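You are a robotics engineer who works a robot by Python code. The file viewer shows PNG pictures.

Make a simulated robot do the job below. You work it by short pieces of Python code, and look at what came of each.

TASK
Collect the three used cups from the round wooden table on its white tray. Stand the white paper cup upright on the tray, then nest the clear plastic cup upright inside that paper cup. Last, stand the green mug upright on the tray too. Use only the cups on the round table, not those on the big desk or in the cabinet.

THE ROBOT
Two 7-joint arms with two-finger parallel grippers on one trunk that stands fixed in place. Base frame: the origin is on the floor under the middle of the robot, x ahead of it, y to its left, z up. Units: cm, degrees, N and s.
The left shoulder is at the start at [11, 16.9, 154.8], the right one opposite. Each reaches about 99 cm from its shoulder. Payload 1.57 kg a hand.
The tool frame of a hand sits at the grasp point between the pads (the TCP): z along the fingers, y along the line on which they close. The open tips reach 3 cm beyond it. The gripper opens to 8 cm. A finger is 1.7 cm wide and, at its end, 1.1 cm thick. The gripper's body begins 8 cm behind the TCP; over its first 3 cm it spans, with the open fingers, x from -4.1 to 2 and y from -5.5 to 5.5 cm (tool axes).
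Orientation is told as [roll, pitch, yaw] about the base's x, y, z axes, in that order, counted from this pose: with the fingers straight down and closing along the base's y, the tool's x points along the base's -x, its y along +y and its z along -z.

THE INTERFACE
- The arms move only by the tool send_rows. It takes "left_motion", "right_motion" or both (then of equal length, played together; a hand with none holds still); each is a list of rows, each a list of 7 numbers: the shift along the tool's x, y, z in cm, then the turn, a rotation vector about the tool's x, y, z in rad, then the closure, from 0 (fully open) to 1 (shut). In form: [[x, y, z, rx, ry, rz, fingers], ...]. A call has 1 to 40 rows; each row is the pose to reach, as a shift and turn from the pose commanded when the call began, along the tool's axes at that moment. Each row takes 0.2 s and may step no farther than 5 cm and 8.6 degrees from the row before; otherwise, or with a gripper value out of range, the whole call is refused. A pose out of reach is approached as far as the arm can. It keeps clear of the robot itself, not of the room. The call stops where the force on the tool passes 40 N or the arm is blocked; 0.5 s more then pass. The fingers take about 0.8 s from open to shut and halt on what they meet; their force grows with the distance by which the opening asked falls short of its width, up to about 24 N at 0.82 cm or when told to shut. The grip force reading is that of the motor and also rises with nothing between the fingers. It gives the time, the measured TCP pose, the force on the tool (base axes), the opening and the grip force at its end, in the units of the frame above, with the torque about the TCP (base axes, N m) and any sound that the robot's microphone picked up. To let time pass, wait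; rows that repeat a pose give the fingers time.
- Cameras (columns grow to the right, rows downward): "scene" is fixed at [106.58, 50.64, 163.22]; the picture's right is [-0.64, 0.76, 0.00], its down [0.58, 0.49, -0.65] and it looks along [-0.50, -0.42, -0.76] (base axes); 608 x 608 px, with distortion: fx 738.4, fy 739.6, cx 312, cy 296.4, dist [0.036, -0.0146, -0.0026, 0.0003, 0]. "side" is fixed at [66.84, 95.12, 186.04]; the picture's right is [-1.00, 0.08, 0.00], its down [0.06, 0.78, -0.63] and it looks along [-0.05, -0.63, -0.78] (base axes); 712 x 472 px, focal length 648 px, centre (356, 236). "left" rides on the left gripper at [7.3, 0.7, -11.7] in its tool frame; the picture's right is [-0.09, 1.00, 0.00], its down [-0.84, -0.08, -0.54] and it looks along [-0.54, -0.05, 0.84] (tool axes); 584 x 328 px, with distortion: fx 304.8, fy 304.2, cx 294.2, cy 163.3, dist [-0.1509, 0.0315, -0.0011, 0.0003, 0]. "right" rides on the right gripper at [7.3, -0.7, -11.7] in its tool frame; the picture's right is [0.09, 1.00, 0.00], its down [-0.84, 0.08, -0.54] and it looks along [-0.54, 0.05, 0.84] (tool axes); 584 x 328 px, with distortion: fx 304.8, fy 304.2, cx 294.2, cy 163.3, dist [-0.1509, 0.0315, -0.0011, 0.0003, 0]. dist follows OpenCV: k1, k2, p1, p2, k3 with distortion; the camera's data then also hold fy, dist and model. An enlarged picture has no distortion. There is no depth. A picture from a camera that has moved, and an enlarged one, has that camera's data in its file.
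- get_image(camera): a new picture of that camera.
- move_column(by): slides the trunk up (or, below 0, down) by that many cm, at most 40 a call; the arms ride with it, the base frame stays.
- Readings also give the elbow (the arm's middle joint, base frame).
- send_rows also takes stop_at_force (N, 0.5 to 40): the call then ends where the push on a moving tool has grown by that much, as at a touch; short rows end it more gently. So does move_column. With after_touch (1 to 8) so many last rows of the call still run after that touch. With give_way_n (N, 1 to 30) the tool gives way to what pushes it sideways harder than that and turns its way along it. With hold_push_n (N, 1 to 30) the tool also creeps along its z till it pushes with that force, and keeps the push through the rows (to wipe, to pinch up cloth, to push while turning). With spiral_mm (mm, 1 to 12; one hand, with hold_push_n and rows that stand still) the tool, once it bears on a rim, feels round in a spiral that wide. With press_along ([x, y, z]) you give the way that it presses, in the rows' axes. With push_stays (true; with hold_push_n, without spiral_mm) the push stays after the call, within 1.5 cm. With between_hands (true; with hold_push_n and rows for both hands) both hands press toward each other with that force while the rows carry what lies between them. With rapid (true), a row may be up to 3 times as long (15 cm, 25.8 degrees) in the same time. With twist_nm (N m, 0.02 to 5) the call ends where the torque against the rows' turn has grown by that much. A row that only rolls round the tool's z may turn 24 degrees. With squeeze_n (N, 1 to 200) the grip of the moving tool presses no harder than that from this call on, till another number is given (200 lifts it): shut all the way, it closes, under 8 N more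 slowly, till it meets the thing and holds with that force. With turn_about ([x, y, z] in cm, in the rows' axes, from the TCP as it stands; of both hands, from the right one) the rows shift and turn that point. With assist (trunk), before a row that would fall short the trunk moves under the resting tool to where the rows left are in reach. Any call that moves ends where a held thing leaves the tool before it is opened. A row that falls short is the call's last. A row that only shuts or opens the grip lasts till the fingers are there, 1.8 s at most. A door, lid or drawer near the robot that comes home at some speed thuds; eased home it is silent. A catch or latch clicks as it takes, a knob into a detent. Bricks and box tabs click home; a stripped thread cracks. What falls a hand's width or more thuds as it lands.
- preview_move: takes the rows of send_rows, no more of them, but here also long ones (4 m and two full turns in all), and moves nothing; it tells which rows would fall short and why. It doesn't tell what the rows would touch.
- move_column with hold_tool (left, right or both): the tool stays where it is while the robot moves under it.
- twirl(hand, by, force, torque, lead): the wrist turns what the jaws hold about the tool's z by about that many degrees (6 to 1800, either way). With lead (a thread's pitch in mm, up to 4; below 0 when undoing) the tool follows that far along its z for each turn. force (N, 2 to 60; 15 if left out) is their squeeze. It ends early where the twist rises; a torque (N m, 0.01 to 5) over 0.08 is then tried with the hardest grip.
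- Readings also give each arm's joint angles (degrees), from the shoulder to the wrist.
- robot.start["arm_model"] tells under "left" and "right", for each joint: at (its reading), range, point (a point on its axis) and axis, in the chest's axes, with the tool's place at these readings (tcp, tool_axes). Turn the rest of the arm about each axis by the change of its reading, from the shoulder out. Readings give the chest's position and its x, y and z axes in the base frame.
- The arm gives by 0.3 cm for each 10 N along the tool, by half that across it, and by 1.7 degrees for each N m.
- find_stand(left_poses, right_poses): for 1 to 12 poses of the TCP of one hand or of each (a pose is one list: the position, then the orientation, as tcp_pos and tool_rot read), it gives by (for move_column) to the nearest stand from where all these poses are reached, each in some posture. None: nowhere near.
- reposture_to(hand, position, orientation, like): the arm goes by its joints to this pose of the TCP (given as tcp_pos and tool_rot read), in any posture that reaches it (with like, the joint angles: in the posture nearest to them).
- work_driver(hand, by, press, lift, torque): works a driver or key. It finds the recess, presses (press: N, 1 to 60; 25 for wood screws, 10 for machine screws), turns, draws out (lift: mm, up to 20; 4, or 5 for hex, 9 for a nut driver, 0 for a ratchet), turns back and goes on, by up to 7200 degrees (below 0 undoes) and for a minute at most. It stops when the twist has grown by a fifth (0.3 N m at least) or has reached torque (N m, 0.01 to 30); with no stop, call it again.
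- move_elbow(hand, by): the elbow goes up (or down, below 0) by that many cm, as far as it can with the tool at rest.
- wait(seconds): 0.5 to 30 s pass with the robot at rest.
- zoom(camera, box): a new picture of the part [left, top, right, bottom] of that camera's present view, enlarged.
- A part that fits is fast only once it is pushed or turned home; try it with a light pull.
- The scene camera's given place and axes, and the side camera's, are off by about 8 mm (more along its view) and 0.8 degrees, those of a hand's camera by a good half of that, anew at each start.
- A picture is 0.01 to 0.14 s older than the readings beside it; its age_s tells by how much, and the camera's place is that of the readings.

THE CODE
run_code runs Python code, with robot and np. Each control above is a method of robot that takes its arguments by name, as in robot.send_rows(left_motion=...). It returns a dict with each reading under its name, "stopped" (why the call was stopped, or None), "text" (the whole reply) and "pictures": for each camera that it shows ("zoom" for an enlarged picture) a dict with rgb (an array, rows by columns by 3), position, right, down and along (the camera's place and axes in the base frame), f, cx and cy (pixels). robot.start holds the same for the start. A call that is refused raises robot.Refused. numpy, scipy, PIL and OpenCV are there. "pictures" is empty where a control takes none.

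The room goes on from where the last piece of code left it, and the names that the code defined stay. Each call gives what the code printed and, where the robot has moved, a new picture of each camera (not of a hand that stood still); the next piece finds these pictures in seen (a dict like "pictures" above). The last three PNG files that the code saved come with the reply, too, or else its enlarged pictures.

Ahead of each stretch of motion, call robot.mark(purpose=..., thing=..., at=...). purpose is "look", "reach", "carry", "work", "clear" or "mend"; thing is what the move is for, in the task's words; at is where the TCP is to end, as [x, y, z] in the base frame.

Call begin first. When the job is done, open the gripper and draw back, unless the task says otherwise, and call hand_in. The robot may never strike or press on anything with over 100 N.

Request:
begin()

```text
The code runs in /workdir/runs/start0.
t: 0.0
left_tcp_pos: [61.62, 35.58, 129.16]
left_tool_rot: [-0.1, 0.1, 0.0]
left_wrist_force: [0.4, 0.7, 0.1]
left_ft_torque: [0.03, 0.01, 0.01]
left_grip_width: 8.0
left_finger_force: 0.2
left_joint angles: [69.6, 37.2, -30.3, 5.0, 21.5, -39.6, 0.1]
left_elbow: [41.97, 35.47, 150.79]
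right_tcp_pos: [71.0, -7.57, 120.41]
right_tool_rot: [0.0, 0.1, 0.0]
right_wrist_force: [0.0, 0.7, 0.4]
right_ft_torque: [0.01, 0.01, -0.01]
right_grip_width: 7.99
right_finger_force: 0.1
right_joint angles: [15.0, 33.6, -15.9, 1.4, 5.9, -34.9, 17.9]
right_elbow: [52.07, -13.55, 145.87]
trunk travel left (down, up): [-86.2, 2.8]
chest position: [0.56, 0.18, 146.18]
chest axes: [[1.0, 0.0002, -0.0034], [-0.0002, 1.0, -0.0008], [0.0034, 0.0008, 1.0]]
at 0 s; pictures: scene, right, left, side
```

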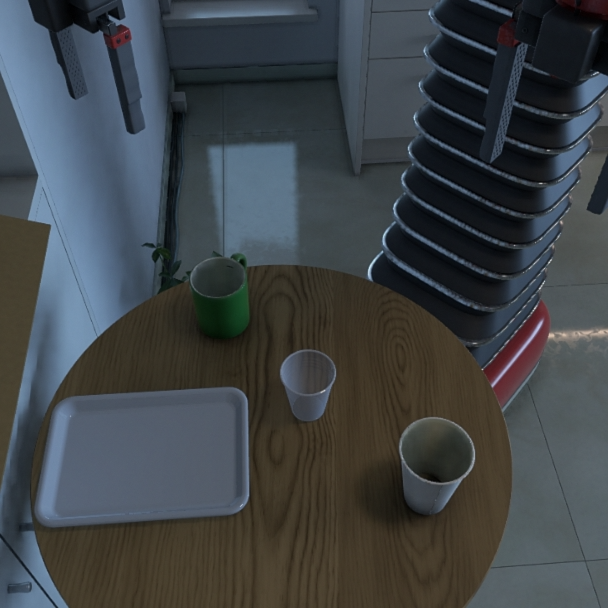

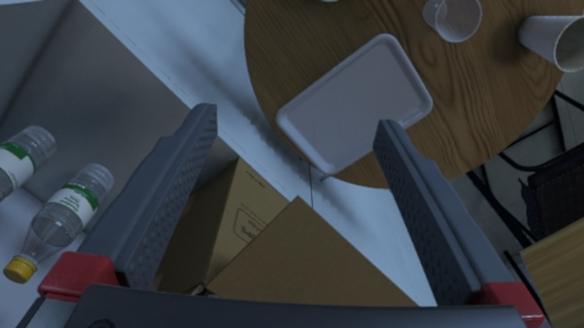

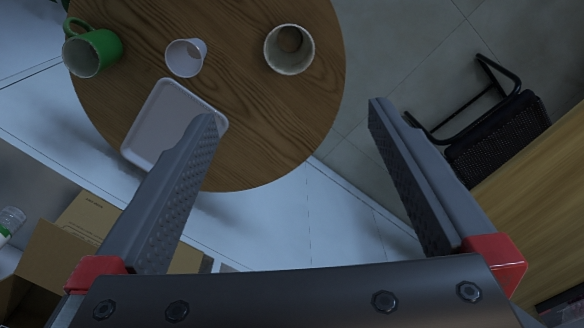

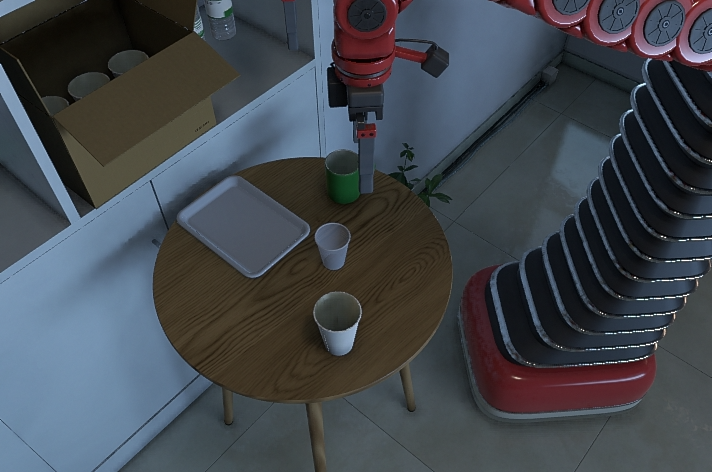

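```python
from PIL import Image
S=robot.start
print(S.keys())
for k,p in S['pictures'].items():
    print(k,{a:(b if a!='rgb' else b.shape) for a,b in p.items()})
print(S['arm_model'])
Z={}
Z['sc_p']=robot.zoom(camera='scene',box=[375,395,500,520])['pictures']['zoom']
Z['sc_c']=robot.zoom(camera='scene',box=[255,330,360,435])['pictures']['zoom']
Z['sc_m']=robot.zoom(camera='scene',box=[170,240,275,345])['pictures']['zoom']
print({a:(b if a!='rgb' else b.shape) for a,b in Z['sc_m'].items()})
```

```text
dict_keys(['stopped', 'text', 't', 'left_tcp_pos', 'left_tool_rot', 'left_wrist_force', 'left_ft_torque', 'left_grip_width', 'left_finger_force', 'left_joint angles', 'left_elbow', 'right_tcp_pos', 'right_tool_rot', 'right_wrist_force', 'right_ft_torque', 'right_grip_width', 'right_finger_force', 'right_joint angles', 'right_elbow', 'trunk travel left (down, up)', 'chest position', 'chest axes', 'pictures', 'arm_model'])
scene {'position': array([106.58,  50.64, 163.22]), 'right': array([-0.6447,  0.7644,  0.    ]), 'down': array([ 0.5789,  0.4883, -0.653 ]), 'along': array([-0.4992, -0.421 , -0.7574]), 'f': 738.4, 'cx': 312.0, 'cy': 296.4, 'fy': 739.6, 'dist': array([ 0.036 , -0.0146, -0.0026,  0.0003,  0.    ]), 'model': 'radial', 'age_s': 0.033, 'rgb': (608, 608, 3)}
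right {'position': array([ 63.61,  -8.32, 132.04]), 'right': array([-9.260e-02,  9.957e-01, -1.000e-04]), 'down': array([0.8383, 0.078 , 0.5395]), 'along': array([ 0.5372,  0.0499, -0.8419]), 'f': 304.8, 'cx': 294.2, 'cy': 163.3, 'fy': 304.2, 'dist': array([-0.1509,  0.0315, -0.0011,  0.0003,  0.    ]), 'model': 'radial', 'age_s': 0.041, 'rgb': (328, 584, 3)}
left {'position': array([ 54.59,  36.24, 140.94]), 'right': array([ 0.0916,  0.9958, -0.0013]), 'down': array([ 0.8369, -0.0763,  0.5421]), 'along': array([ 0.5397, -0.0508, -0.8403]), 'f': 304.8, 'cx': 294.2, 'cy': 163.3, 'fy': 304.2, 'dist': array([-0.1509,  0.0315, -0.0011,  0.0003,  0.    ]), 'model': 'radial', 'age_s': 0.025, 'rgb': (328, 584, 3)}
side {'position': array([ 66.84,  95.12, 186.04]), 'right': array([-0.9972,  0.0751,  0.    ]), 'down': array([ 0.0585,  0.7768, -0.6271]), 'along': array([-0.0471, -0.6253, -0.779 ]), 'f': 648.4, 'cx': 356.0, 'cy': 236.0, 'age_s': 0.089, 'rgb': (472, 712, 3)}
{'left': {'at': [69.57, 37.19, -30.3, 4.96, 21.51, -39.63, 0.05], 'range': [[-141.0, 141.0], [-24.0, 37.0], [-36.0, 36.0], [-17.0, 37.0], [-164.0, 164.0], [-39.0, 39.0], [-172.0, 172.0]], 'point': [[10.47, 16.81, 8.61], [13.67, 25.28, -6.01], [19.86, 33.61, -2.04], [41.64, 35.4, 4.9], [46.66, 35.39, 7.71], [60.79, 35.39, 4.92], [60.82, 35.39, -1.08]], 'axis': [[-0.0034, -0.0008, 1.0], [2.8113, -1.0471, 0.0087], [-0.263, -0.6906, 1.8585], [0.7136, -3.7212, -1.2819], [-0.8727, 0.0009, -0.4883], [-0.0021, -3.0, -0.0015], [-0.0057, -0.0005, 1.0]], 'slides': [False, False, False, False, False, False, False], 'tcp': [60.91, 35.4, -16.58], 'tool_axes': [[-1.0, -0.0002, -0.0057], [-0.0002, 1.0, 0.0005], [0.0057, 0.0005, -1.0]]}, 'right': {'at': [15.02, 33.59, -15.93, 1.44, 5.89, -34.92, 17.93], 'range': [[-141.0, 141.0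], [-24.0, 37.0], [-36.0, 36.0], [-17.0, 37.0], [-164.0, 164.0], [-39.0, 39.0], [-172.0, 172.0]], 'point': [[10.47, -17.06, 8.58], [18.73, -19.25, -6.92], [29.85, -20.6, -4.78], [51.36, -13.81, -0.19], [56.65, -12.1, 1.31], [69.98, -7.79, -3.93], [70.01, -7.78, -9.93]], 'axis': [[0.0034, 0.0008, -1.0], [-0.7776, -2.8975, -0.005], [0.3679, -0.0953, -1.9636], [1.1218, -3.819, 0.3956], [0.9188, 0.2968, 0.2602], [0.9225, -2.8547, -0.0007], [0.0052, 0.0019, -1.0]], 'slides': [False, False, False, False, False, False, False], 'tcp': [70.09, -7.75, -25.43], 'tool_axes': [[-1.0, 0.0005, -0.0052], [0.0004, 1.0, 0.0019], [0.0052, 0.0019, -1.0]]}}
{'position': array([106.58,  50.64, 163.22]), 'right': array([-0.6447,  0.7644,  0.    ]), 'down': array([ 0.5789,  0.4883, -0.653 ]), 'along': array([-0.4992, -0.421 , -0.7574]), 'f': 4278.8, 'cx': 822.2, 'cy': 326.1, 'age_s': 0.033, 'rgb': (608, 608, 3)}
at 0 s; pictures: 002_zoom.png, 003_zoom.png, 004_zoom.png
```

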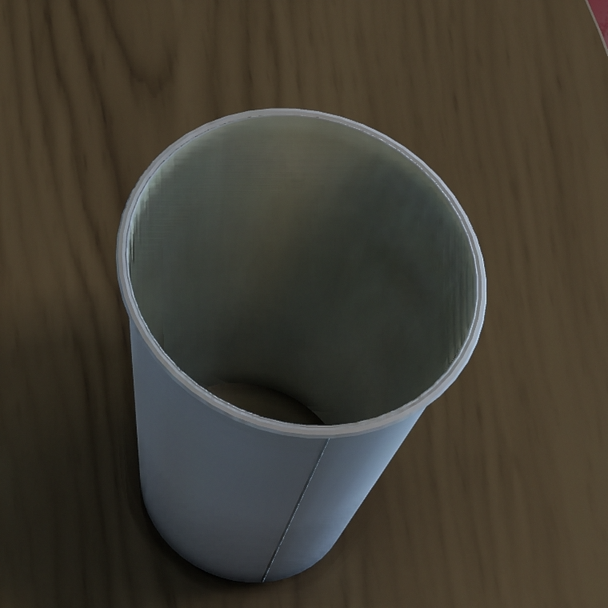

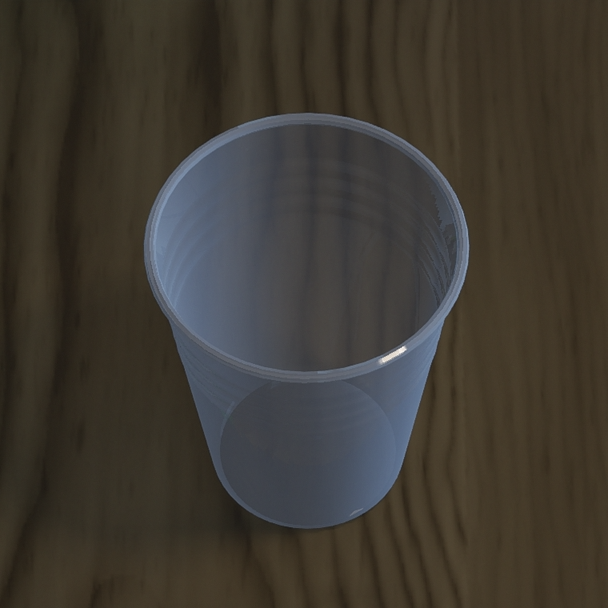

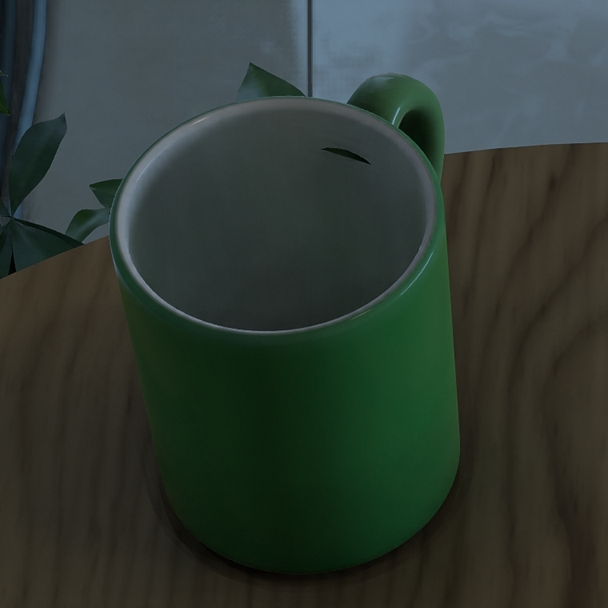

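```python
Z['si_p']=robot.zoom(camera='side',box=[292,280,382,370])['pictures']['zoom']
Z['si_c']=robot.zoom(camera='side',box=[293,205,373,285])['pictures']['zoom']
Z['si_m']=robot.zoom(camera='side',box=[303,135,383,215])['pictures']['zoom']
print({a:(b if a!='rgb' else b.shape) for a,b in Z['si_m'].items()})
```

```text
{'position': array([ 66.84,  95.12, 186.04]), 'right': array([-0.9972,  0.0751,  0.    ]), 'down': array([ 0.0585,  0.7768, -0.6271]), 'along': array([-0.0471, -0.6253, -0.779 ]), 'f': 3825.6, 'cx': 432.7, 'cy': 595.9, 'age_s': 0.089, 'rgb': (472, 712, 3)}
at 0 s; pictures: 005_zoom.png, 006_zoom.png, 007_zoom.png
```

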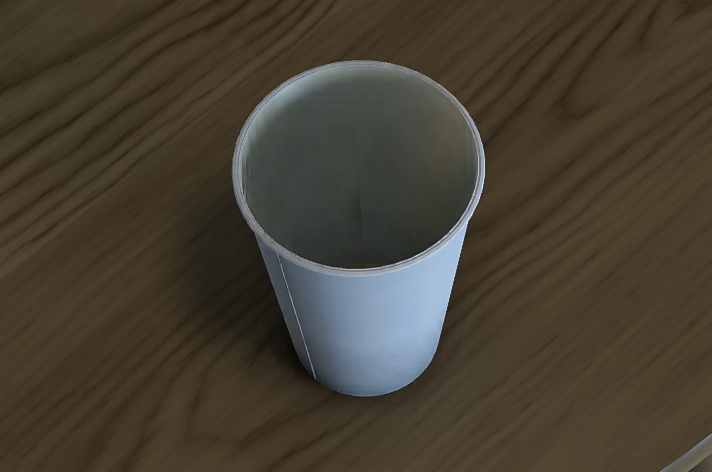

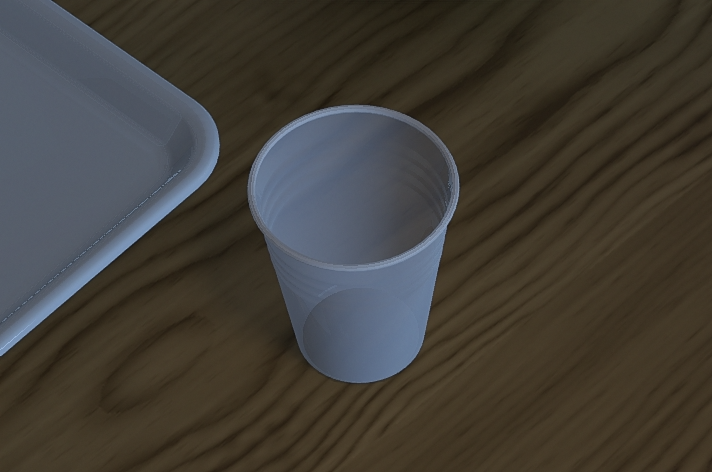

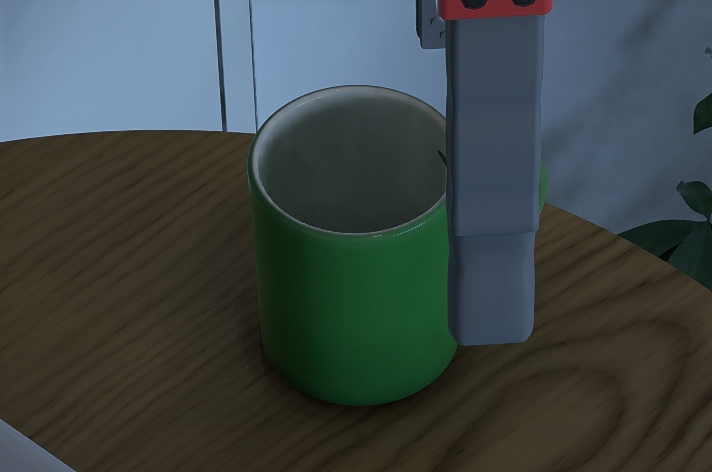

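```python
Z['l_p']=robot.zoom(camera='left',box=[250,10,330,90])['pictures']['zoom']
Z['l_c']=robot.zoom(camera='left',box=[150,20,225,95])['pictures']['zoom']
Z['l_m']=robot.zoom(camera='left',box=[50,5,135,90])['pictures']['zoom']
print({a:(b if a!='rgb' else b.shape) for a,b in Z['l_m'].items()})
```

```text
{'position': array([ 54.59,  36.24, 140.94]), 'right': array([ 0.0916,  0.9958, -0.0013]), 'down': array([ 0.8369, -0.0763,  0.5421]), 'along': array([ 0.5397, -0.0508, -0.8403]), 'f': 940.7, 'cx': 987.4, 'cy': 565.5, 'age_s': 0.025, 'rgb': (327, 584, 3)}
at 0 s; pictures: 008_zoom.png, 009_zoom.png, 010_zoom.png
```

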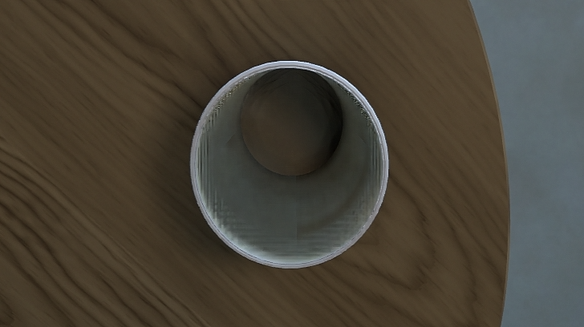

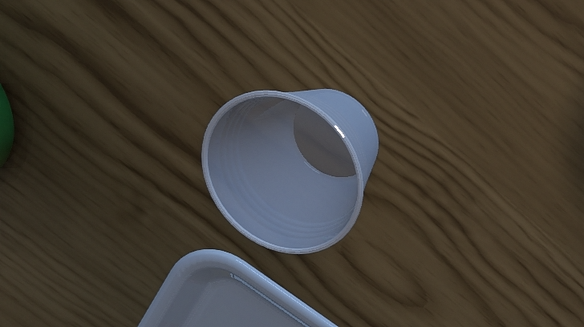

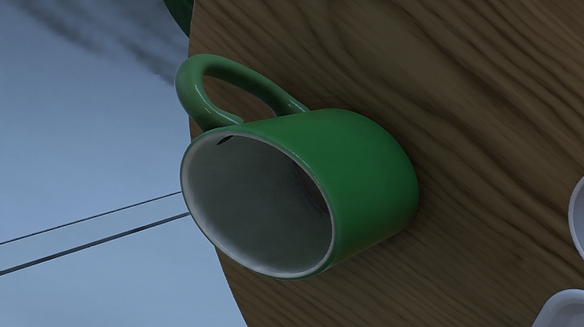

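```python
Z['sc_t']=robot.zoom(camera='scene',box=[20,335,270,585])['pictures']['zoom']
Z['si_t']=robot.zoom(camera='side',box=[165,150,325,310])['pictures']['zoom']
Z['r_t']=robot.zoom(camera='right',box=[265,15,445,195])['pictures']['zoom']
```

```text
at 0 s; pictures: 011_zoom.png, 012_zoom.png, 013_zoom.png
```

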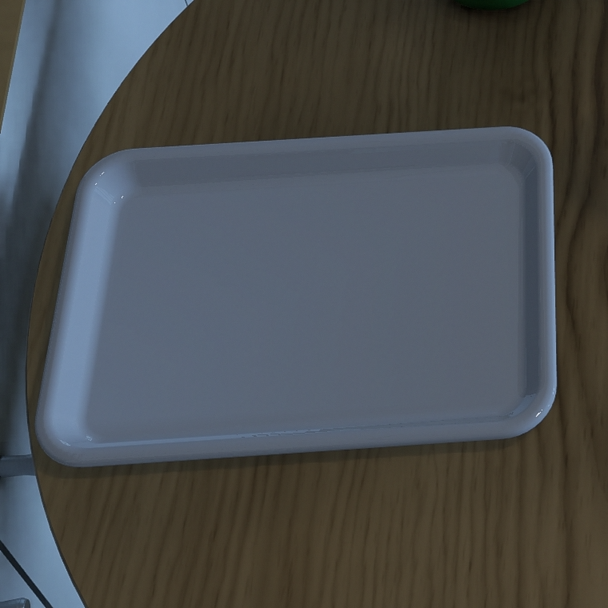

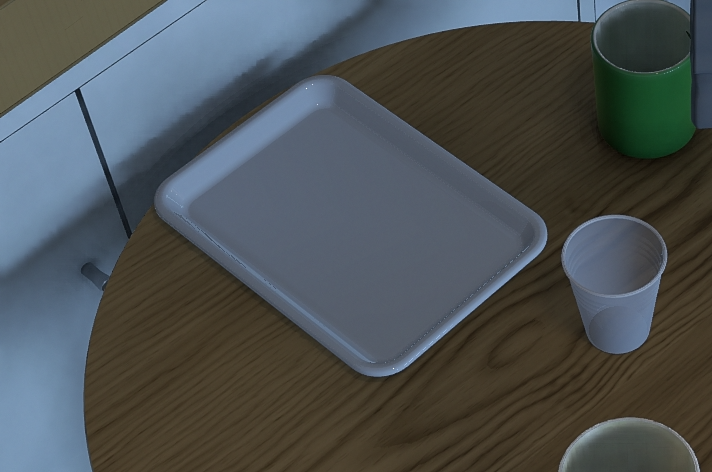

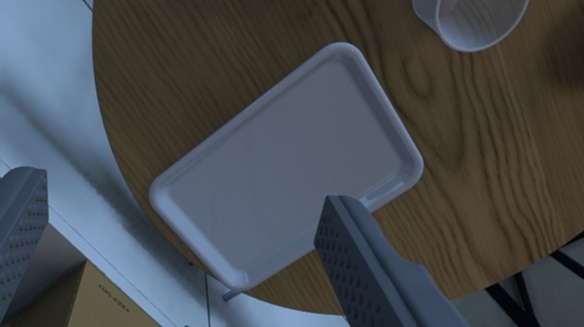

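```python
import cv2
from scipy.optimize import least_squares
from scipy.spatial.transform import Rotation as Rot
def camR(p): 
    R=np.array([p['right'],p['down'],p['along']],float)
    u,s,vt=np.linalg.svd(R); return u@vt
def proj(p,X,d=None):
    X=np.atleast_2d(X).astype(float)
    R=camR(p); c=np.array(p['position'],float)
    if d is not None:
        c=c+d[:3]; R=R@Rot.from_rotvec(d[3:6]).as_matrix().T
    Y=(X-c)@R.T
    x=Y[:,0]/Y[:,2]; y=Y[:,1]/Y[:,2]
    if 'dist' in p and p['dist'] is not None:
        k1,k2,p1,p2,k3=p['dist']; r2=x*x+y*y
        g=1+k1*r2+k2*r2*r2+k3*r2**3
        x,y=x*g+2*p1*x*y+p2*(r2+2*x*x), y*g+p1*(r2+2*y*y)+2*p2*x*y
    return np.c_[p['f']*x+p['cx'],p.get('fy',p['f'])*y+p['cy']]
def ray(p,uv,d=None):
    uv=np.atleast_2d(uv).astype(float)
    R=camR(p); c=np.array(p['position'],float)
    if d is not None:
        c=c+d[:3]; R=R@Rot.from_rotvec(d[3:6]).as_matrix().T
    if 'dist' in p and p['dist'] is not None:
        K=np.array([[p['f'],0,p['cx']],[0,p.get('fy',p['f']),p['cy']],[0,0,1]])
        n=cv2.undistortPoints(uv.reshape(-1,1,2),K,np.array(p['dist'],float)).reshape(-1,2)
    else: n=(uv-[p['cx'],p['cy']])/p['f']
    v=np.c_[n,np.ones(len(n))]@R
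    return c,v/np.linalg.norm(v,axis=1)[:,None]
def onz(p,uv,z,d=None):
    c,v=ray(p,uv,d); t=(z-c[2])/v[:,2]; return c+v*t[:,None]
def tri(obs):
    A=np.zeros((3,3));b=np.zeros(3);L=[]
    for o in obs:
        c,v=ray(*o); v=v[0]; M=np.eye(3)-np.outer(v,v);A+=M;b+=M@c;L.append((c,M))
    X=np.linalg.solve(A,b); return X,[round(float(np.linalg.norm(M@(X-c))),2) for c,M in L]
print(tri([(Z['sc_p'],(302,273)),(Z['si_p'],(359,168)),(Z['l_p'],(290,164))]))
print(tri([(Z['sc_c'],(307,247)),(Z['si_c'],(354,188)),(Z['l_c'],(283,172))]))
print(tri([(Z['sc_m'],(277,219)),(Z['si_m'],(353,162)),(Z['l_m'],(259,203))]))
print(tri([(Z['sc_c'],(310,452)),(Z['si_c'],(362,335))]))
for a,b,c in [((541,137),(547,233),(342,42)),((548,420),(376,376),(424,165)),((48,455),(155,199),(236,290)),((101,160),(322,75),(149,195))]:
    print(tri([(Z['sc_t'],a),(Z['si_t'],b),(Z['r_t'],c)]))
```

```text
(array([65.57543547, 34.36952604, 88.62209193]), [0.51, 0.46, 0.15])
(array([65.50748468, 15.14311501, 86.02731739]), [0.41, 0.35, 0.08])
(array([62.19288053, -4.14141225, 87.36529091]), [0.39, 0.29, 0.17])
(array([65.57613406, 15.3281003 , 77.98177117]), [0.42, 0.42])
(array([70.19140576,  7.58033656, 79.74580944]), [0.37, 0.36, 0.03])
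(array([81.78835573, 19.35037218, 79.70132338]), [0.41, 0.47, 0.52])
(array([98.86659961,  1.9945507 , 79.71047069]), [0.36, 0.41, 0.23])
(array([86.99920089, -9.38866332, 80.13194212]), [0.27, 0.23, 0.24])
at 0 s; pictures: none, as the robot has not moved
```

```python
from scipy.ndimage import map_coordinates, gaussian_filter
def circ(c,r,n=360):
    a=np.linspace(0,2*np.pi,n,endpoint=False)
    return np.c_[c[0]+r*np.cos(a),c[1]+r*np.sin(a),np.full(n,c[2])]
def edge_refine(p,pts,w=5,step=6):
    # pts: rough points on an ellipse; return refined edge points
    e=cv2.fitEllipse(np.array(pts,np.float32))
    (cx,cy),(A,B),th=e; th=np.radians(th)
    img=gaussian_filter(p['rgb'].astype(float),(0.8,0.8,0))
    out=[]
    for a in np.radians(np.arange(0,360,step)):
        q=np.array([A/2*np.cos(a),B/2*np.sin(a)]); n=np.array([np.cos(a)/A,np.sin(a)/B]); n/=np.linalg.norm(n)
        M=np.array([[np.cos(th),-np.sin(th)],[np.sin(th),np.cos(th)]])
        q=M@q+[cx,cy]; n=M@n
        s=np.arange(-w,w+.01,.25); P=q+s[:,None]*n
        v=np.stack([map_coordinates(img[...,k],[P[:,1],P[:,0]],order=1) for k in range(3)],1)
        g=np.linalg.norm(np.gradient(v,axis=0),axis=1); i=g.argmax()
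        out.append([*P[i],g[i]])
    return np.array(out)
rough={
'sc_p':[(117,250),(280,108),(486,285),(320,438),(151,166),(410,152),(440,395),(185,388)],
'si_p':[(233,170),(359,60),(485,168),(358,277),(268,93),(448,91),(448,246),(270,245)],
'l_p':[(191,165),(290,61),(388,165),(290,268),(220,91),(360,91),(360,238),(220,238)],
'sc_c':[(144,248),(307,113),(469,248),(307,382),(192,152),(422,152),(422,343),(192,343)],
'si_c':[(248,188),(354,105),(459,188),(354,271),(279,129),(428,129),(428,247),(279,247)],
'l_c':[(202,158),(266,91),(364,188),(298,254),(222,108),(334,120),(346,234),(232,224)],
'sc_m':[(109,235),(285,96),(445,205),(268,345),(160,137),(395,125),(398,298),(158,315)],
'si_m':[(247,165),(355,85),(279,108),(430,106),(360,240),(280,219),(432,216)],
'l_m':[(181,175),(228,126),(338,235),(290,280),(300,157),(215,244),(195,138)],
}
E={k:edge_refine(Z[k],v,w=3) for k,v in rough.items()}
tiles=[]
for k in rough:
    im=np.clip(Z[k]['rgb'].astype(float)*1.5,0,255).astype(np.uint8).copy()
    for x,y,g in E[k]: cv2.circle(im,(int(round(x)),int(round(y))),2,(255,0,0),-1)
    c=np.mean(E[k][:,:2],0).astype(int)
    im=cv2.copyMakeBorder(im,250,250,250,250,cv2.BORDER_CONSTANT)
    tiles.append(im[c[1]+50:c[1]+450,c[0]+50:c[0]+450])
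Image.fromarray(np.vstack([np.hstack(tiles[i*3:i*3+3]) for i in range(3)])).save('edges.png')
```

```text
at 0 s; pictures: edges.png
```

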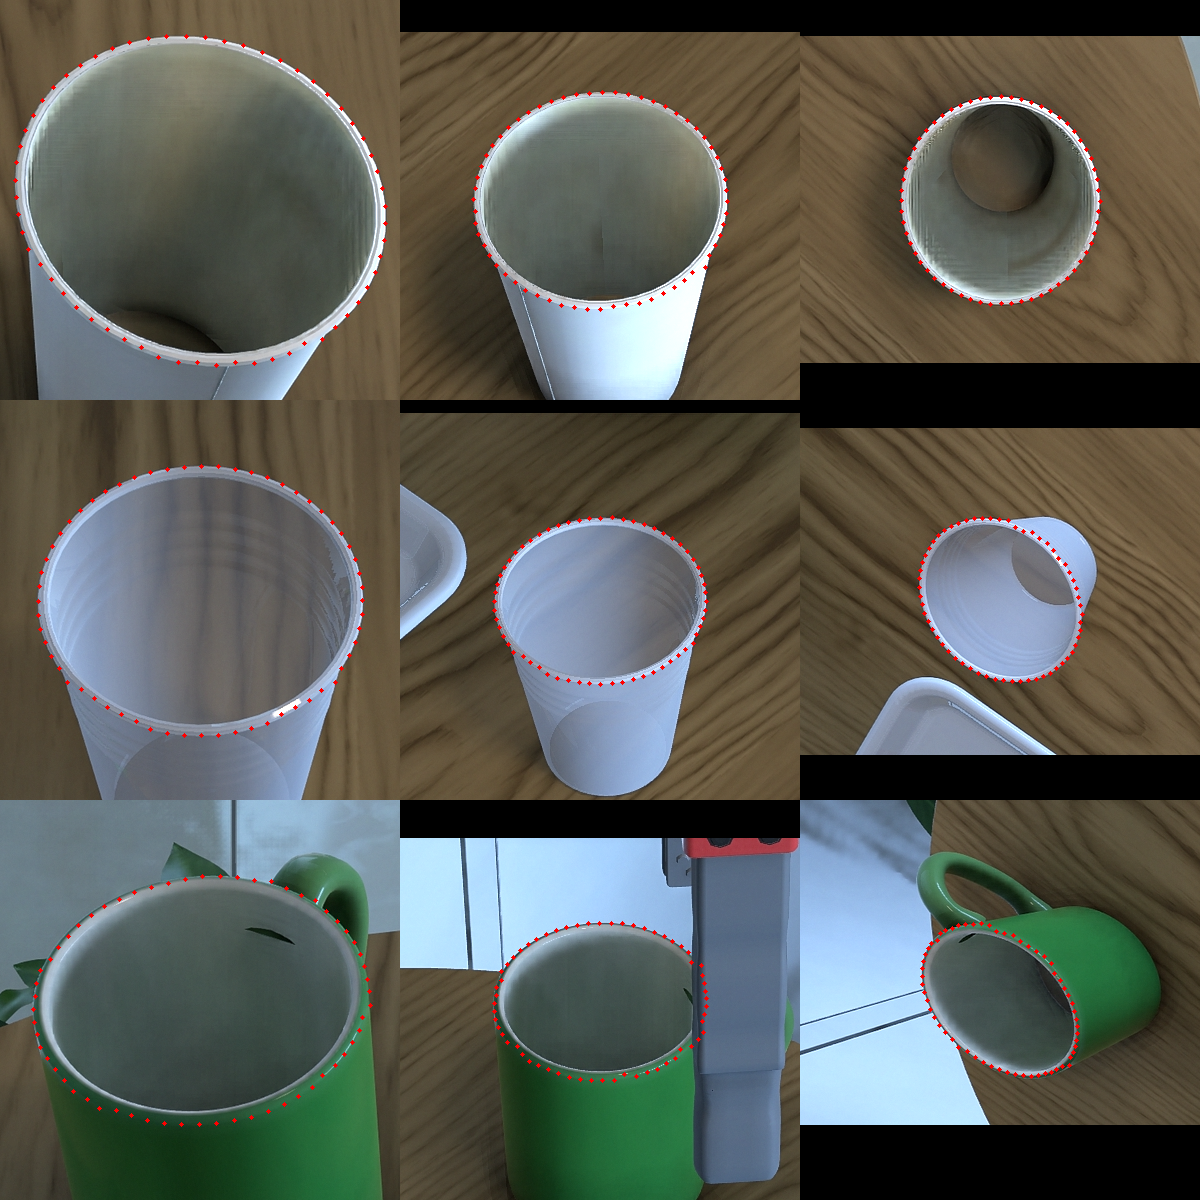

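```python
Z['sc_rf']=robot.zoom(camera='scene',box=[40,30,170,160])['pictures']['zoom']
Z['sc_lf']=robot.zoom(camera='scene',box=[468,100,608,240])['pictures']['zoom']
Z['r_cp']=robot.zoom(camera='right',box=[410,0,584,98])['pictures']['zoom']
def toolR(rot):
    return Rot.from_euler('xyz',rot,degrees=True).as_matrix()@np.diag([-1,1,-1.])
def tips(r,h,w=None):
    R=toolR(r[h+'_tool_rot']); P=np.array(r[h+'_tcp_pos']); w=w or r[h+'_grip_width']
    return np.array([P+R@np.array([sx*.85,sy*(w/2+t),3]) for sy in(-1,1) for t in (0,1.1) for sx in(-1,1)])
for k,h in (('sc_rf','right'),('sc_lf','left'),('si_m','left')):
    print(k,proj(Z[k],tips(S,h)).round(0).tolist())
```

```text
sc_rf [[154.0, 328.0], [214.0, 295.0], [124.0, 310.0], [184.0, 277.0], [387.0, 468.0], [448.0, 432.0], [421.0, 488.0], [481.0, 451.0]]
sc_lf [[92.0, 260.0], [141.0, 214.0], [40.0, 235.0], [89.0, 190.0], [500.0, 454.0], [546.0, 403.0], [560.0, 483.0], [605.0, 431.0]]
si_m [[415.0, 63.0], [489.0, 59.0], [411.0, 29.0], [485.0, 25.0], [442.0, 322.0], [521.0, 317.0], [446.0, 360.0], [526.0, 355.0]]
at 0 s; pictures: 014_zoom.png, 015_zoom.png, 016_zoom.png
```

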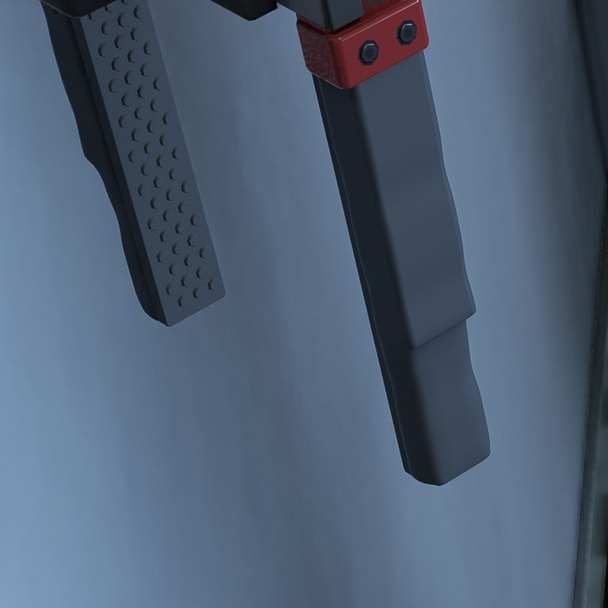

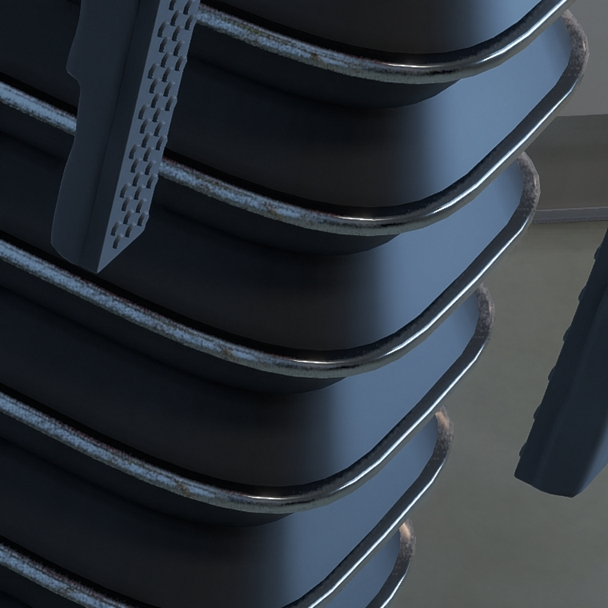

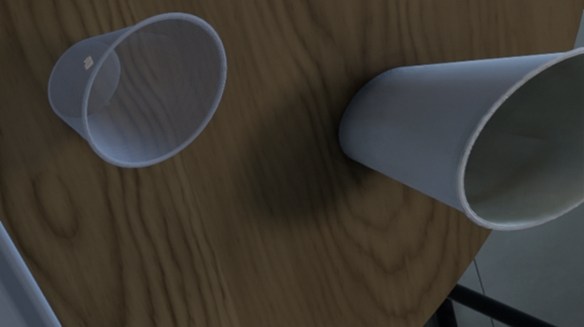

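```python
rough2={'r_c':[(82,118),(180,13),(227,68),(133,167),(115,43),(198,138),(97,152),(214,30)]}
Z['r_c']=Z['r_cp']; E['r_c']=edge_refine(Z['r_c'],rough2['r_c'],w=3)
cams=['sc','si','l','r']
camof=lambda k:k.split('_')[0]
base={'p':{'sc_p':[(142,500),(160,540),(200,570),(262,583),(300,574),(328,552)],'si_p':[(303,362),(320,383),(365,397),(405,387),(430,364)],'r_cp':[(339,135),(346,108),(362,86),(344,152)]},
      'c':{'sc_c':[(218,470),(240,505),(310,528),(370,510),(398,475)],'si_c':[(304,352),(325,374),(362,383),(400,373),(419,350)],'r_cp':[(48,92),(55,66),(53,108)]},
      'm':{'sc_m':[(172,510),(220,553),(310,574),(400,548),(450,492)],'si_m':[(268,362),(300,391),(360,405),(420,390),(450,362)]}}
tp=[('sc_rf',tips(S,'right')[0],(169,326)),('sc_rf',tips(S,'right')[1],(226,295)),('sc_rf',tips(S,'right')[4],(405,470)),
    ('sc_lf',tips(S,'left')[0],(98,274)),('sc_lf',tips(S,'left')[1],(144,230)),('sc_lf',tips(S,'left')[4],(514,476)),
    ('si_m',(tips(S,'left')[6]+tips(S,'left')[7])/2+[0,-.2,0],(494,343))]
def unpack(x):
    D={c:x[6*i:6*i+6] for i,c in enumerate(cams)}
    O={o:x[24+5*i:29+5*i] for i,o in enumerate('pcm')}
    return D,O,x[39]
def res(x):
    D,O,zt=unpack(x); r=[]
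    for c in cams:
        s=(.5,.008) if c in('sc','si') else (.3,.005)
        r+=list(D[c][:3]/s[0])+list(D[c][3:]/s[1])
    for k,e in E.items():
        o=O[k[-1]]; e=e[::3]
        P=onz(Z[k],e[:,:2],o[2],D[camof(k)])
        r+=list((np.linalg.norm(P[:,:2]-o[:2],axis=1)-o[3])/.08)
    for on,dd in base.items():
        for k,pts in dd.items():
            o=O[on]; P=onz(Z[k],pts,zt+(.3 if on=='m' else .05),D[camof(k)])
            r+=list((np.linalg.norm(P[:,:2]-o[:2],axis=1)-o[4])/.1)
    for k,X,uv in tp:
        r+=list((proj(Z[k],X,D[camof(k)])[0]-uv)/8)
    return np.array(r)
x0=np.r_[np.zeros(24),65.6,34.4,88.6,4,2.6,65.5,15.1,86,3.5,2.2,62.2,-4.1,87.4,4,3.8,78]
f=least_squares(res,x0,loss='soft_l1')
D,O,zt=unpack(f.x)
np.set_printoptions(precision=3,suppress=True,linewidth=150)
print(D,O,zt,np.sqrt(np.mean(f.fun**2)),f.fun[-14:])
sd=np.sqrt(np.diag(np.linalg.inv(f.jac.T@f.jac)));print(sd[24:])
TC=[]
for a,b,c in [((541,137),(547,233),(342,42)),((548,420),(376,376),(424,165)),((48,455),(155,199),(236,290)),((101,160),(322,75),(149,195))]:
    X,e=tri([(Z['sc_t'],a,D['sc']),(Z['si_t'],b,D['si']),(Z['r_t'],c,D['r'])]);TC.append(X);print(X,e)
# handle
print('handle top',tri([(Z['sc_m'],(398,78),D['sc']),(Z['l_m'],(188,66),D['l'])]))
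print('tray floor',onz(Z['sc_t'],[(518,178),(520,402),(88,425),(127,205)],zt+.3,D['sc']))
```

```text
{'sc': array([-0.344,  0.006,  0.028,  0.002,  0.001,  0.009]), 'si': array([-0.002,  0.025,  0.263,  0.004, -0.004, -0.001]), 'l': array([ 0.197,  0.073,  0.075,  0.004, -0.004, -0.002]), 'r': array([ 0.283, -0.103, -0.259, -0.   , -0.001,  0.001])} {'p': array([65.881, 34.587, 89.357,  4.229,  2.662]), 'c': array([65.825, 15.471, 86.517,  3.539,  2.178]), 'm': array([62.509, -3.878, 87.52 ,  3.957,  3.823])} 78.20616965371495 0.591528535476451 [-0.322  0.286  0.104  0.012 -0.924  0.033  0.431  0.222  0.89   0.045 -0.647 -0.165  0.008 -0.111]
[0.156 0.131 0.282 0.021 0.068 0.157 0.158 0.3   0.018 0.056 0.183 0.239 0.329 0.022 0.081 0.37 ]
[70.402  7.525 79.557] [0.21, 0.08, 0.14]
[81.968 19.332 79.531] [0.15, 0.51, 0.43]
[99.112  2.005 79.504] [0.3, 0.14, 0.31]
[87.268 -9.413 79.915] [0.25, 0.07, 0.31]
handle top (array([55.778, -6.393, 84.926]), [0.36, 0.36])
tray floor [[72.55   8.045 78.506]
 [81.842 17.362 78.506]
 [96.707  1.96  78.506]
 [87.607 -6.816 78.506]]
at 0 s; pictures: none, as the robot has not moved
```

```python
P0=S['pictures']
print('flap corner',tri([(P0['side'],(239,75),D['si']),(P0['scene'],(50,225),D['sc']),(P0['right'],(298,196),D['r'])]))
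fz=tri([(P0['side'],(239,75),D['si']),(P0['scene'],(50,225),D['sc']),(P0['right'],(298,196),D['r'])])[0][2]
print('flap other corner',onz(P0['side'],[(103,165)],fz,D['si']))
print('box bottom corner',tri([(P0['side'],(216,124),D['si']),(P0['right'],(239,157),D['r'])]))
def pose(p,R):
    e=Rot.from_matrix(R@np.diag([-1,1,-1.])).as_euler('xyz',degrees=True); return [*map(float,p),*map(float,e)]
L=[[65,34.6,84.5,0,-40,0],[80,9.5,85,0,-40,-10],[65.8,15.5,89,0,0,0],[81,9,93.5,0,0,0],[81,9,103,0,0,0]]
Rr=[[62.5,-7.6,87,0,0,0],[88,-1.8,87.5,0,0,0],[88,-1.8,97,0,0,0]]
print(toolR([0,-40,0]))
print(robot.find_stand(left_poses=L,right_poses=Rr))
print(robot.find_stand(left_poses=L))
print(robot.find_stand(right_poses=Rr))
```

```text
flap corner (array([ 81.543,  -6.379, 109.682]), [0.03, 0.07, 0.05])
flap other corner [[103.243  15.762 109.682]]
box bottom corner (array([ 89.699, -14.791,  90.702]), [0.08, 0.08])
[[-0.766  0.     0.643]
 [ 0.     1.     0.   ]
 [-0.643  0.    -0.766]]
{'stopped': None, 'text': 'by: None', 'by': None, 'pictures': {}}
{'stopped': None, 'text': 'by: None', 'by': None, 'pictures': {}}
{'stopped': None, 'text': 'by: None', 'by': None, 'pictures': {}}
at 0 s; pictures: scene, side
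```

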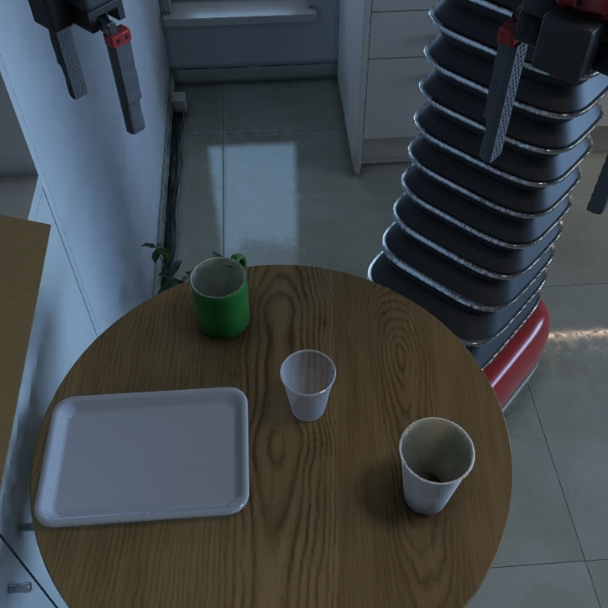

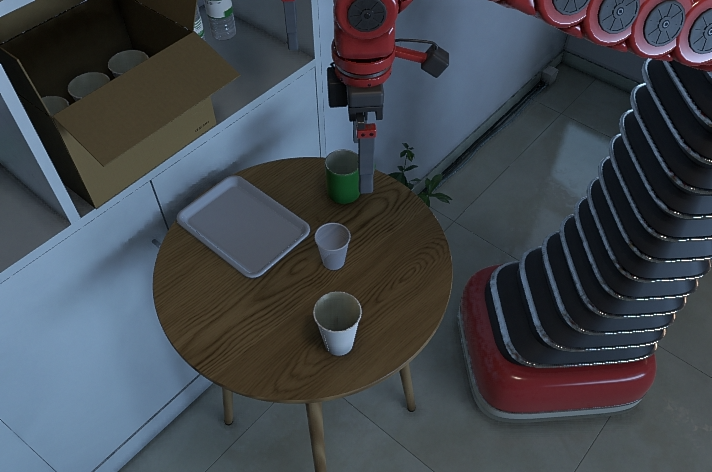

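```python
AM=S['arm_model']
CH=np.array(S['chest position']); CA=np.array(S['chest axes']).T
def fk(h,q,dz=0,ch=None,ca=None):
    m=AM[h]; R=np.eye(3); t=np.zeros(3); pts=[]
    for i in range(7):
        a=np.array(m['axis'][i]); p=np.array(m['point'][i])
        pts.append(R@p+t)
        Ri=Rot.from_rotvec(a*np.radians(q[i]-m['at'][i])).as_matrix()
        t=R@(p-Ri@p)+t; R=R@Ri
    ch=CH+[0,0,dz] if ch is None else ch; ca=CA if ca is None else ca
    P=R@np.array(m['tcp'])+t; T=R@np.array(m['tool_axes']).T
    return ca@P+ch, ca@T, np.array(pts)@ca.T+ch
def ik(h,p,R,dz,q0=None):
    m=AM[h]; lo,hi=np.array(m['range']).T
    q0=np.clip(m['at'] if q0 is None else q0,lo+.1,hi-.1)
    def r(q):
        P,T,_=fk(h,q,dz); return np.r_[P-p,20*Rot.from_matrix(T@R.T).as_rotvec(),0.001*(q-q0)]
    s=least_squares(r,q0,bounds=(lo,hi)); return s.x,np.linalg.norm(s.fun[:6])
print(fk('left',S['left_joint angles'])[0],fk('right',S['right_joint angles'])[0])
for h,PP in (('left',L),('right',Rr)):
    for p in PP:
        print(h,p,robot.find_stand(**{h+'_poses':[p]})['text'],[ (dz,round(ik(h,np.array(p[:3]),toolR(p[3:]),dz)[1],1)) for dz in (-15,-25,-35,-45,-55)])
```

```text
[ 61.488  35.609 129.428] [ 70.54   -7.609 120.492]
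left [65, 34.6, 84.5, 0, -40, 0] by: -10.0 [(-15, np.float64(0.8)), (-25, np.float64(0.0)), (-35, np.float64(1.1)), (-45, np.float64(5.2)), (-55, np.float64(2.4))]
left [80, 9.5, 85, 0, -40, -10] by: -30.0 [(-15, np.float64(0.0)), (-25, np.float64(0.0)), (-35, np.float64(0.0)), (-45, np.float64(0.0)), (-55, np.float64(0.0))]
left [65.8, 15.5, 89, 0, 0, 0] by: -20.0 [(-15, np.float64(0.0)), (-25, np.float64(0.0)), (-35, np.float64(0.0)), (-45, np.float64(3.7)), (-55, np.float64(10.4))]
left [81, 9, 93.5, 0, 0, 0] by: None [(-15, np.float64(6.5)), (-25, np.float64(5.8)), (-35, np.float64(6.3)), (-45, np.float64(8.0)), (-55, np.float64(11.2))]
left [81, 9, 103, 0, 0, 0] by: None [(-15, np.float64(5.8)), (-25, np.float64(6.2)), (-35, np.float64(7.9)), (-45, np.float64(11.0)), (-55, np.float64(16.1))]
right [62.5, -7.6, 87, 0, 0, 0] by: -20.0 [(-15, np.float64(0.0)), (-25, np.float64(0.0)), (-35, np.float64(0.0)), (-45, np.float64(4.4)), (-55, np.float64(10.5))]
right [88, -1.8, 87.5, 0, 0, 0] by: None [(-15, np.float64(12.4)), (-25, np.float64(11.0)), (-35, np.float64(10.8)), (-45, np.float64(11.7)), (-55, np.float64(13.6))]
right [88, -1.8, 97, 0, 0, 0] by: None [(-15, np.float64(11.1)), (-25, np.float64(10.8)), (-35, np.float64(11.7)), (-45, np.float64(13.5)), (-55, np.float64(16.5))]
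at 0 s; pictures: scene, side
```

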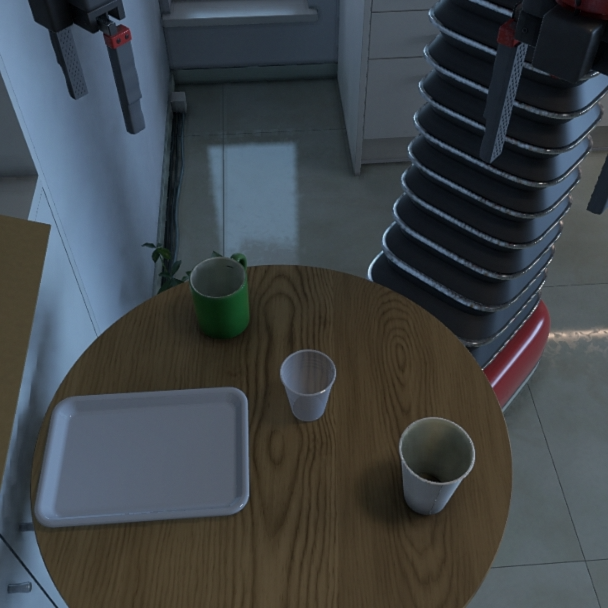

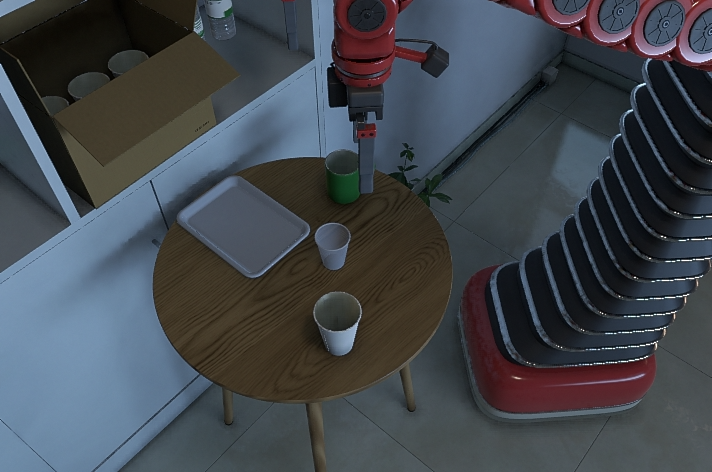

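```python
print('hinge',tri([(P0['side'],(190,33),D['si']),(P0['right'],(205,287),D['r'])]))
for pit in (25,30,35,40,45,50):
    for nm,h,p,yaw in (('pg','left',[64.9,34.6,84.5],0),('pp','left',[80.3,10.8,85],-10),('cg','left',[64.5,15.5,88.5],0),('cup','left',[80,10.8,102],-5),('cn','left',[80,10.8,93],-5),('mg','right',[62.5,-7.6,87],0),('mp','right',[86.1,-2.2,87.5],5),('mu','right',[84,-2.2,92],5)):
        print(pit,nm,[float(round(ik(h,np.array(p),toolR([0,-pit,yaw]),dz)[1],1)) for dz in (-10,-15,-20,-25,-30,-35)],end=' | ')
    print()
for pit in (30,40,45):
    L=[[64.9,34.6,84.5,0,-40,0],[80.3,10.8,85,0,-40,-10],[64.5,15.5,88.5,0,-pit,0],[80,10.8,102,0,-pit,-5],[80,10.8,93,0,-pit,-5]]
    Rr=[[62.5,-7.6,87,0,-pit,0],[86.1,-2.2,87.5,0,-pit,5],[84,-2.2,92,0,-pit,5]]
    print(pit,robot.find_stand(left_poses=L)['text'],robot.find_stand(right_poses=Rr)['text'],robot.find_stand(left_poses=L,right_poses=Rr)['text'])
```

```text
hinge (array([ 90.674, -14.77 , 113.832]), [0.14, 0.14])
25 pg [0.0, 0.0, 0.0, 0.0, 0.0, 1.1] | 25 pp [3.9, 2.0, 0.6, 0.0, 0.0, 0.0] | 25 cg [0.0, 0.0, 0.0, 0.0, 3.7, 5.1] | 25 cup [0.0, 0.0, 0.0, 0.0, 0.0, 0.5] | 25 cn [0.9, 0.0, 0.0, 0.0, 0.0, 0.0] | 25 mg [0.0, 0.2, 0.0, 0.5, 5.4, 6.4] | 25 mp [7.3, 5.7, 4.6, 3.8, 3.4, 3.4] | 25 mu [4.3, 3.1, 2.3, 1.9, 1.9, 2.1] | 
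30 pg [0.0, 0.0, 0.0, 0.0, 0.0, 1.8] | 30 pp [3.1, 1.1, 0.0, 0.0, 0.0, 0.0] | 30 cg [0.4, 1.5, 0.7, 0.0, 4.5, 6.4] | 30 cup [0.0, 0.0, 0.0, 0.0, 0.0, 0.0] | 30 cn [0.0, 0.0, 0.0, 0.0, 0.0, 0.0] | 30 mg [0.7, 1.7, 1.0, 0.8, 4.1, 7.6] | 30 mp [6.5, 4.8, 3.6, 2.8, 2.3, 2.2] | 30 mu [3.3, 2.1, 1.2, 0.8, 0.7, 0.9] | 
35 pg [0.0, 0.0, 0.0, 0.0, 0.0, 2.2] | 35 pp [2.4, 0.2, 0.0, 0.0, 0.0, 0.0] | 35 cg [1.3, 3.1, 2.2, 0.4, 2.0, 7.6] | 35 cup [0.0, 0.0, 0.0, 0.0, 0.0, 0.0] | 35 cn [0.0, 0.0, 0.0, 0.0, 0.0, 0.0] | 35 mg [1.6, 3.0, 2.6, 1.6, 5.0, 8.9] | 35 mp [5.8, 4.0, 2.6, 1.7, 1.2, 1.1] | 35 mu [2.5, 1.1, 0.2, 0.0, 0.0, 0.0] | 
40 pg [0.0, 0.8, 0.0, 0.0, 0.0, 1.2] | 40 pp [1.8, 0.0, 0.0, 0.0, 0.0, 0.0] | 40 cg [1.8, 4.7, 0.0, 0.0, 2.1, 8.7] | 40 cup [0.0, 0.0, 0.0, 0.0, 0.0, 0.0] | 40 cn [0.0, 0.0, 0.0, 0.0, 0.0, 0.0] | 40 mg [2.2, 4.1, 4.2, 3.1, 5.3, 10.2] | 40 mp [5.1, 3.2, 1.8, 0.8, 0.2, 0.0] | 40 mu [1.7, 0.2, 0.0, 0.0, 0.0, 0.0] | 
45 pg [0.0, 0.0, 0.0, 0.0, 0.3, 1.5] | 45 pp [1.4, 0.0, 0.0, 0.0, 0.0, 0.0] | 45 cg [0.0, 0.0, 0.0, 0.0, 1.9, 6.9] | 45 cup [0.0, 0.0, 0.0, 0.0, 0.0, 0.0] | 45 cn [0.0, 0.0, 0.0, 0.0, 0.0, 0.0] | 45 mg [2.4, 5.0, 0.0, 0.8, 6.0, 11.3] | 45 mp [4.7, 2.6, 1.0, 0.0, 0.0, 0.0] | 45 mu [1.0, 0.0, 0.0, 0.0, 0.0, 0.0] | 
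50 pg [0.0, 0.0, 0.0, 0.0, 1.3, 2.6] | 50 pp [1.2, 0.0, 0.0, 0.0, 0.0, 0.0] | 50 cg [0.0, 0.0, 0.0, 0.0, 1.4, 5.4] | 50 cup [0.0, 0.0, 0.0, 0.0, 0.0, 0.0] | 50 cn [0.0, 0.0, 0.0, 0.0, 0.0, 0.0] | 50 mg [0.0, 5.6, 0.0, 1.1, 6.9, 9.1] | 50 mp [4.3, 2.1, 0.3, 0.0, 0.0, 0.0] | 50 mu [0.5, 0.0, 0.0, 0.0, 0.0, 0.0] | 
30 by: -30.0 by: None by: None
40 by: -30.0 by: -40.0 by: -40.0
45 by: -30.0 by: -40.0 by: -50.0
at 0 s; pictures: scene, side
```

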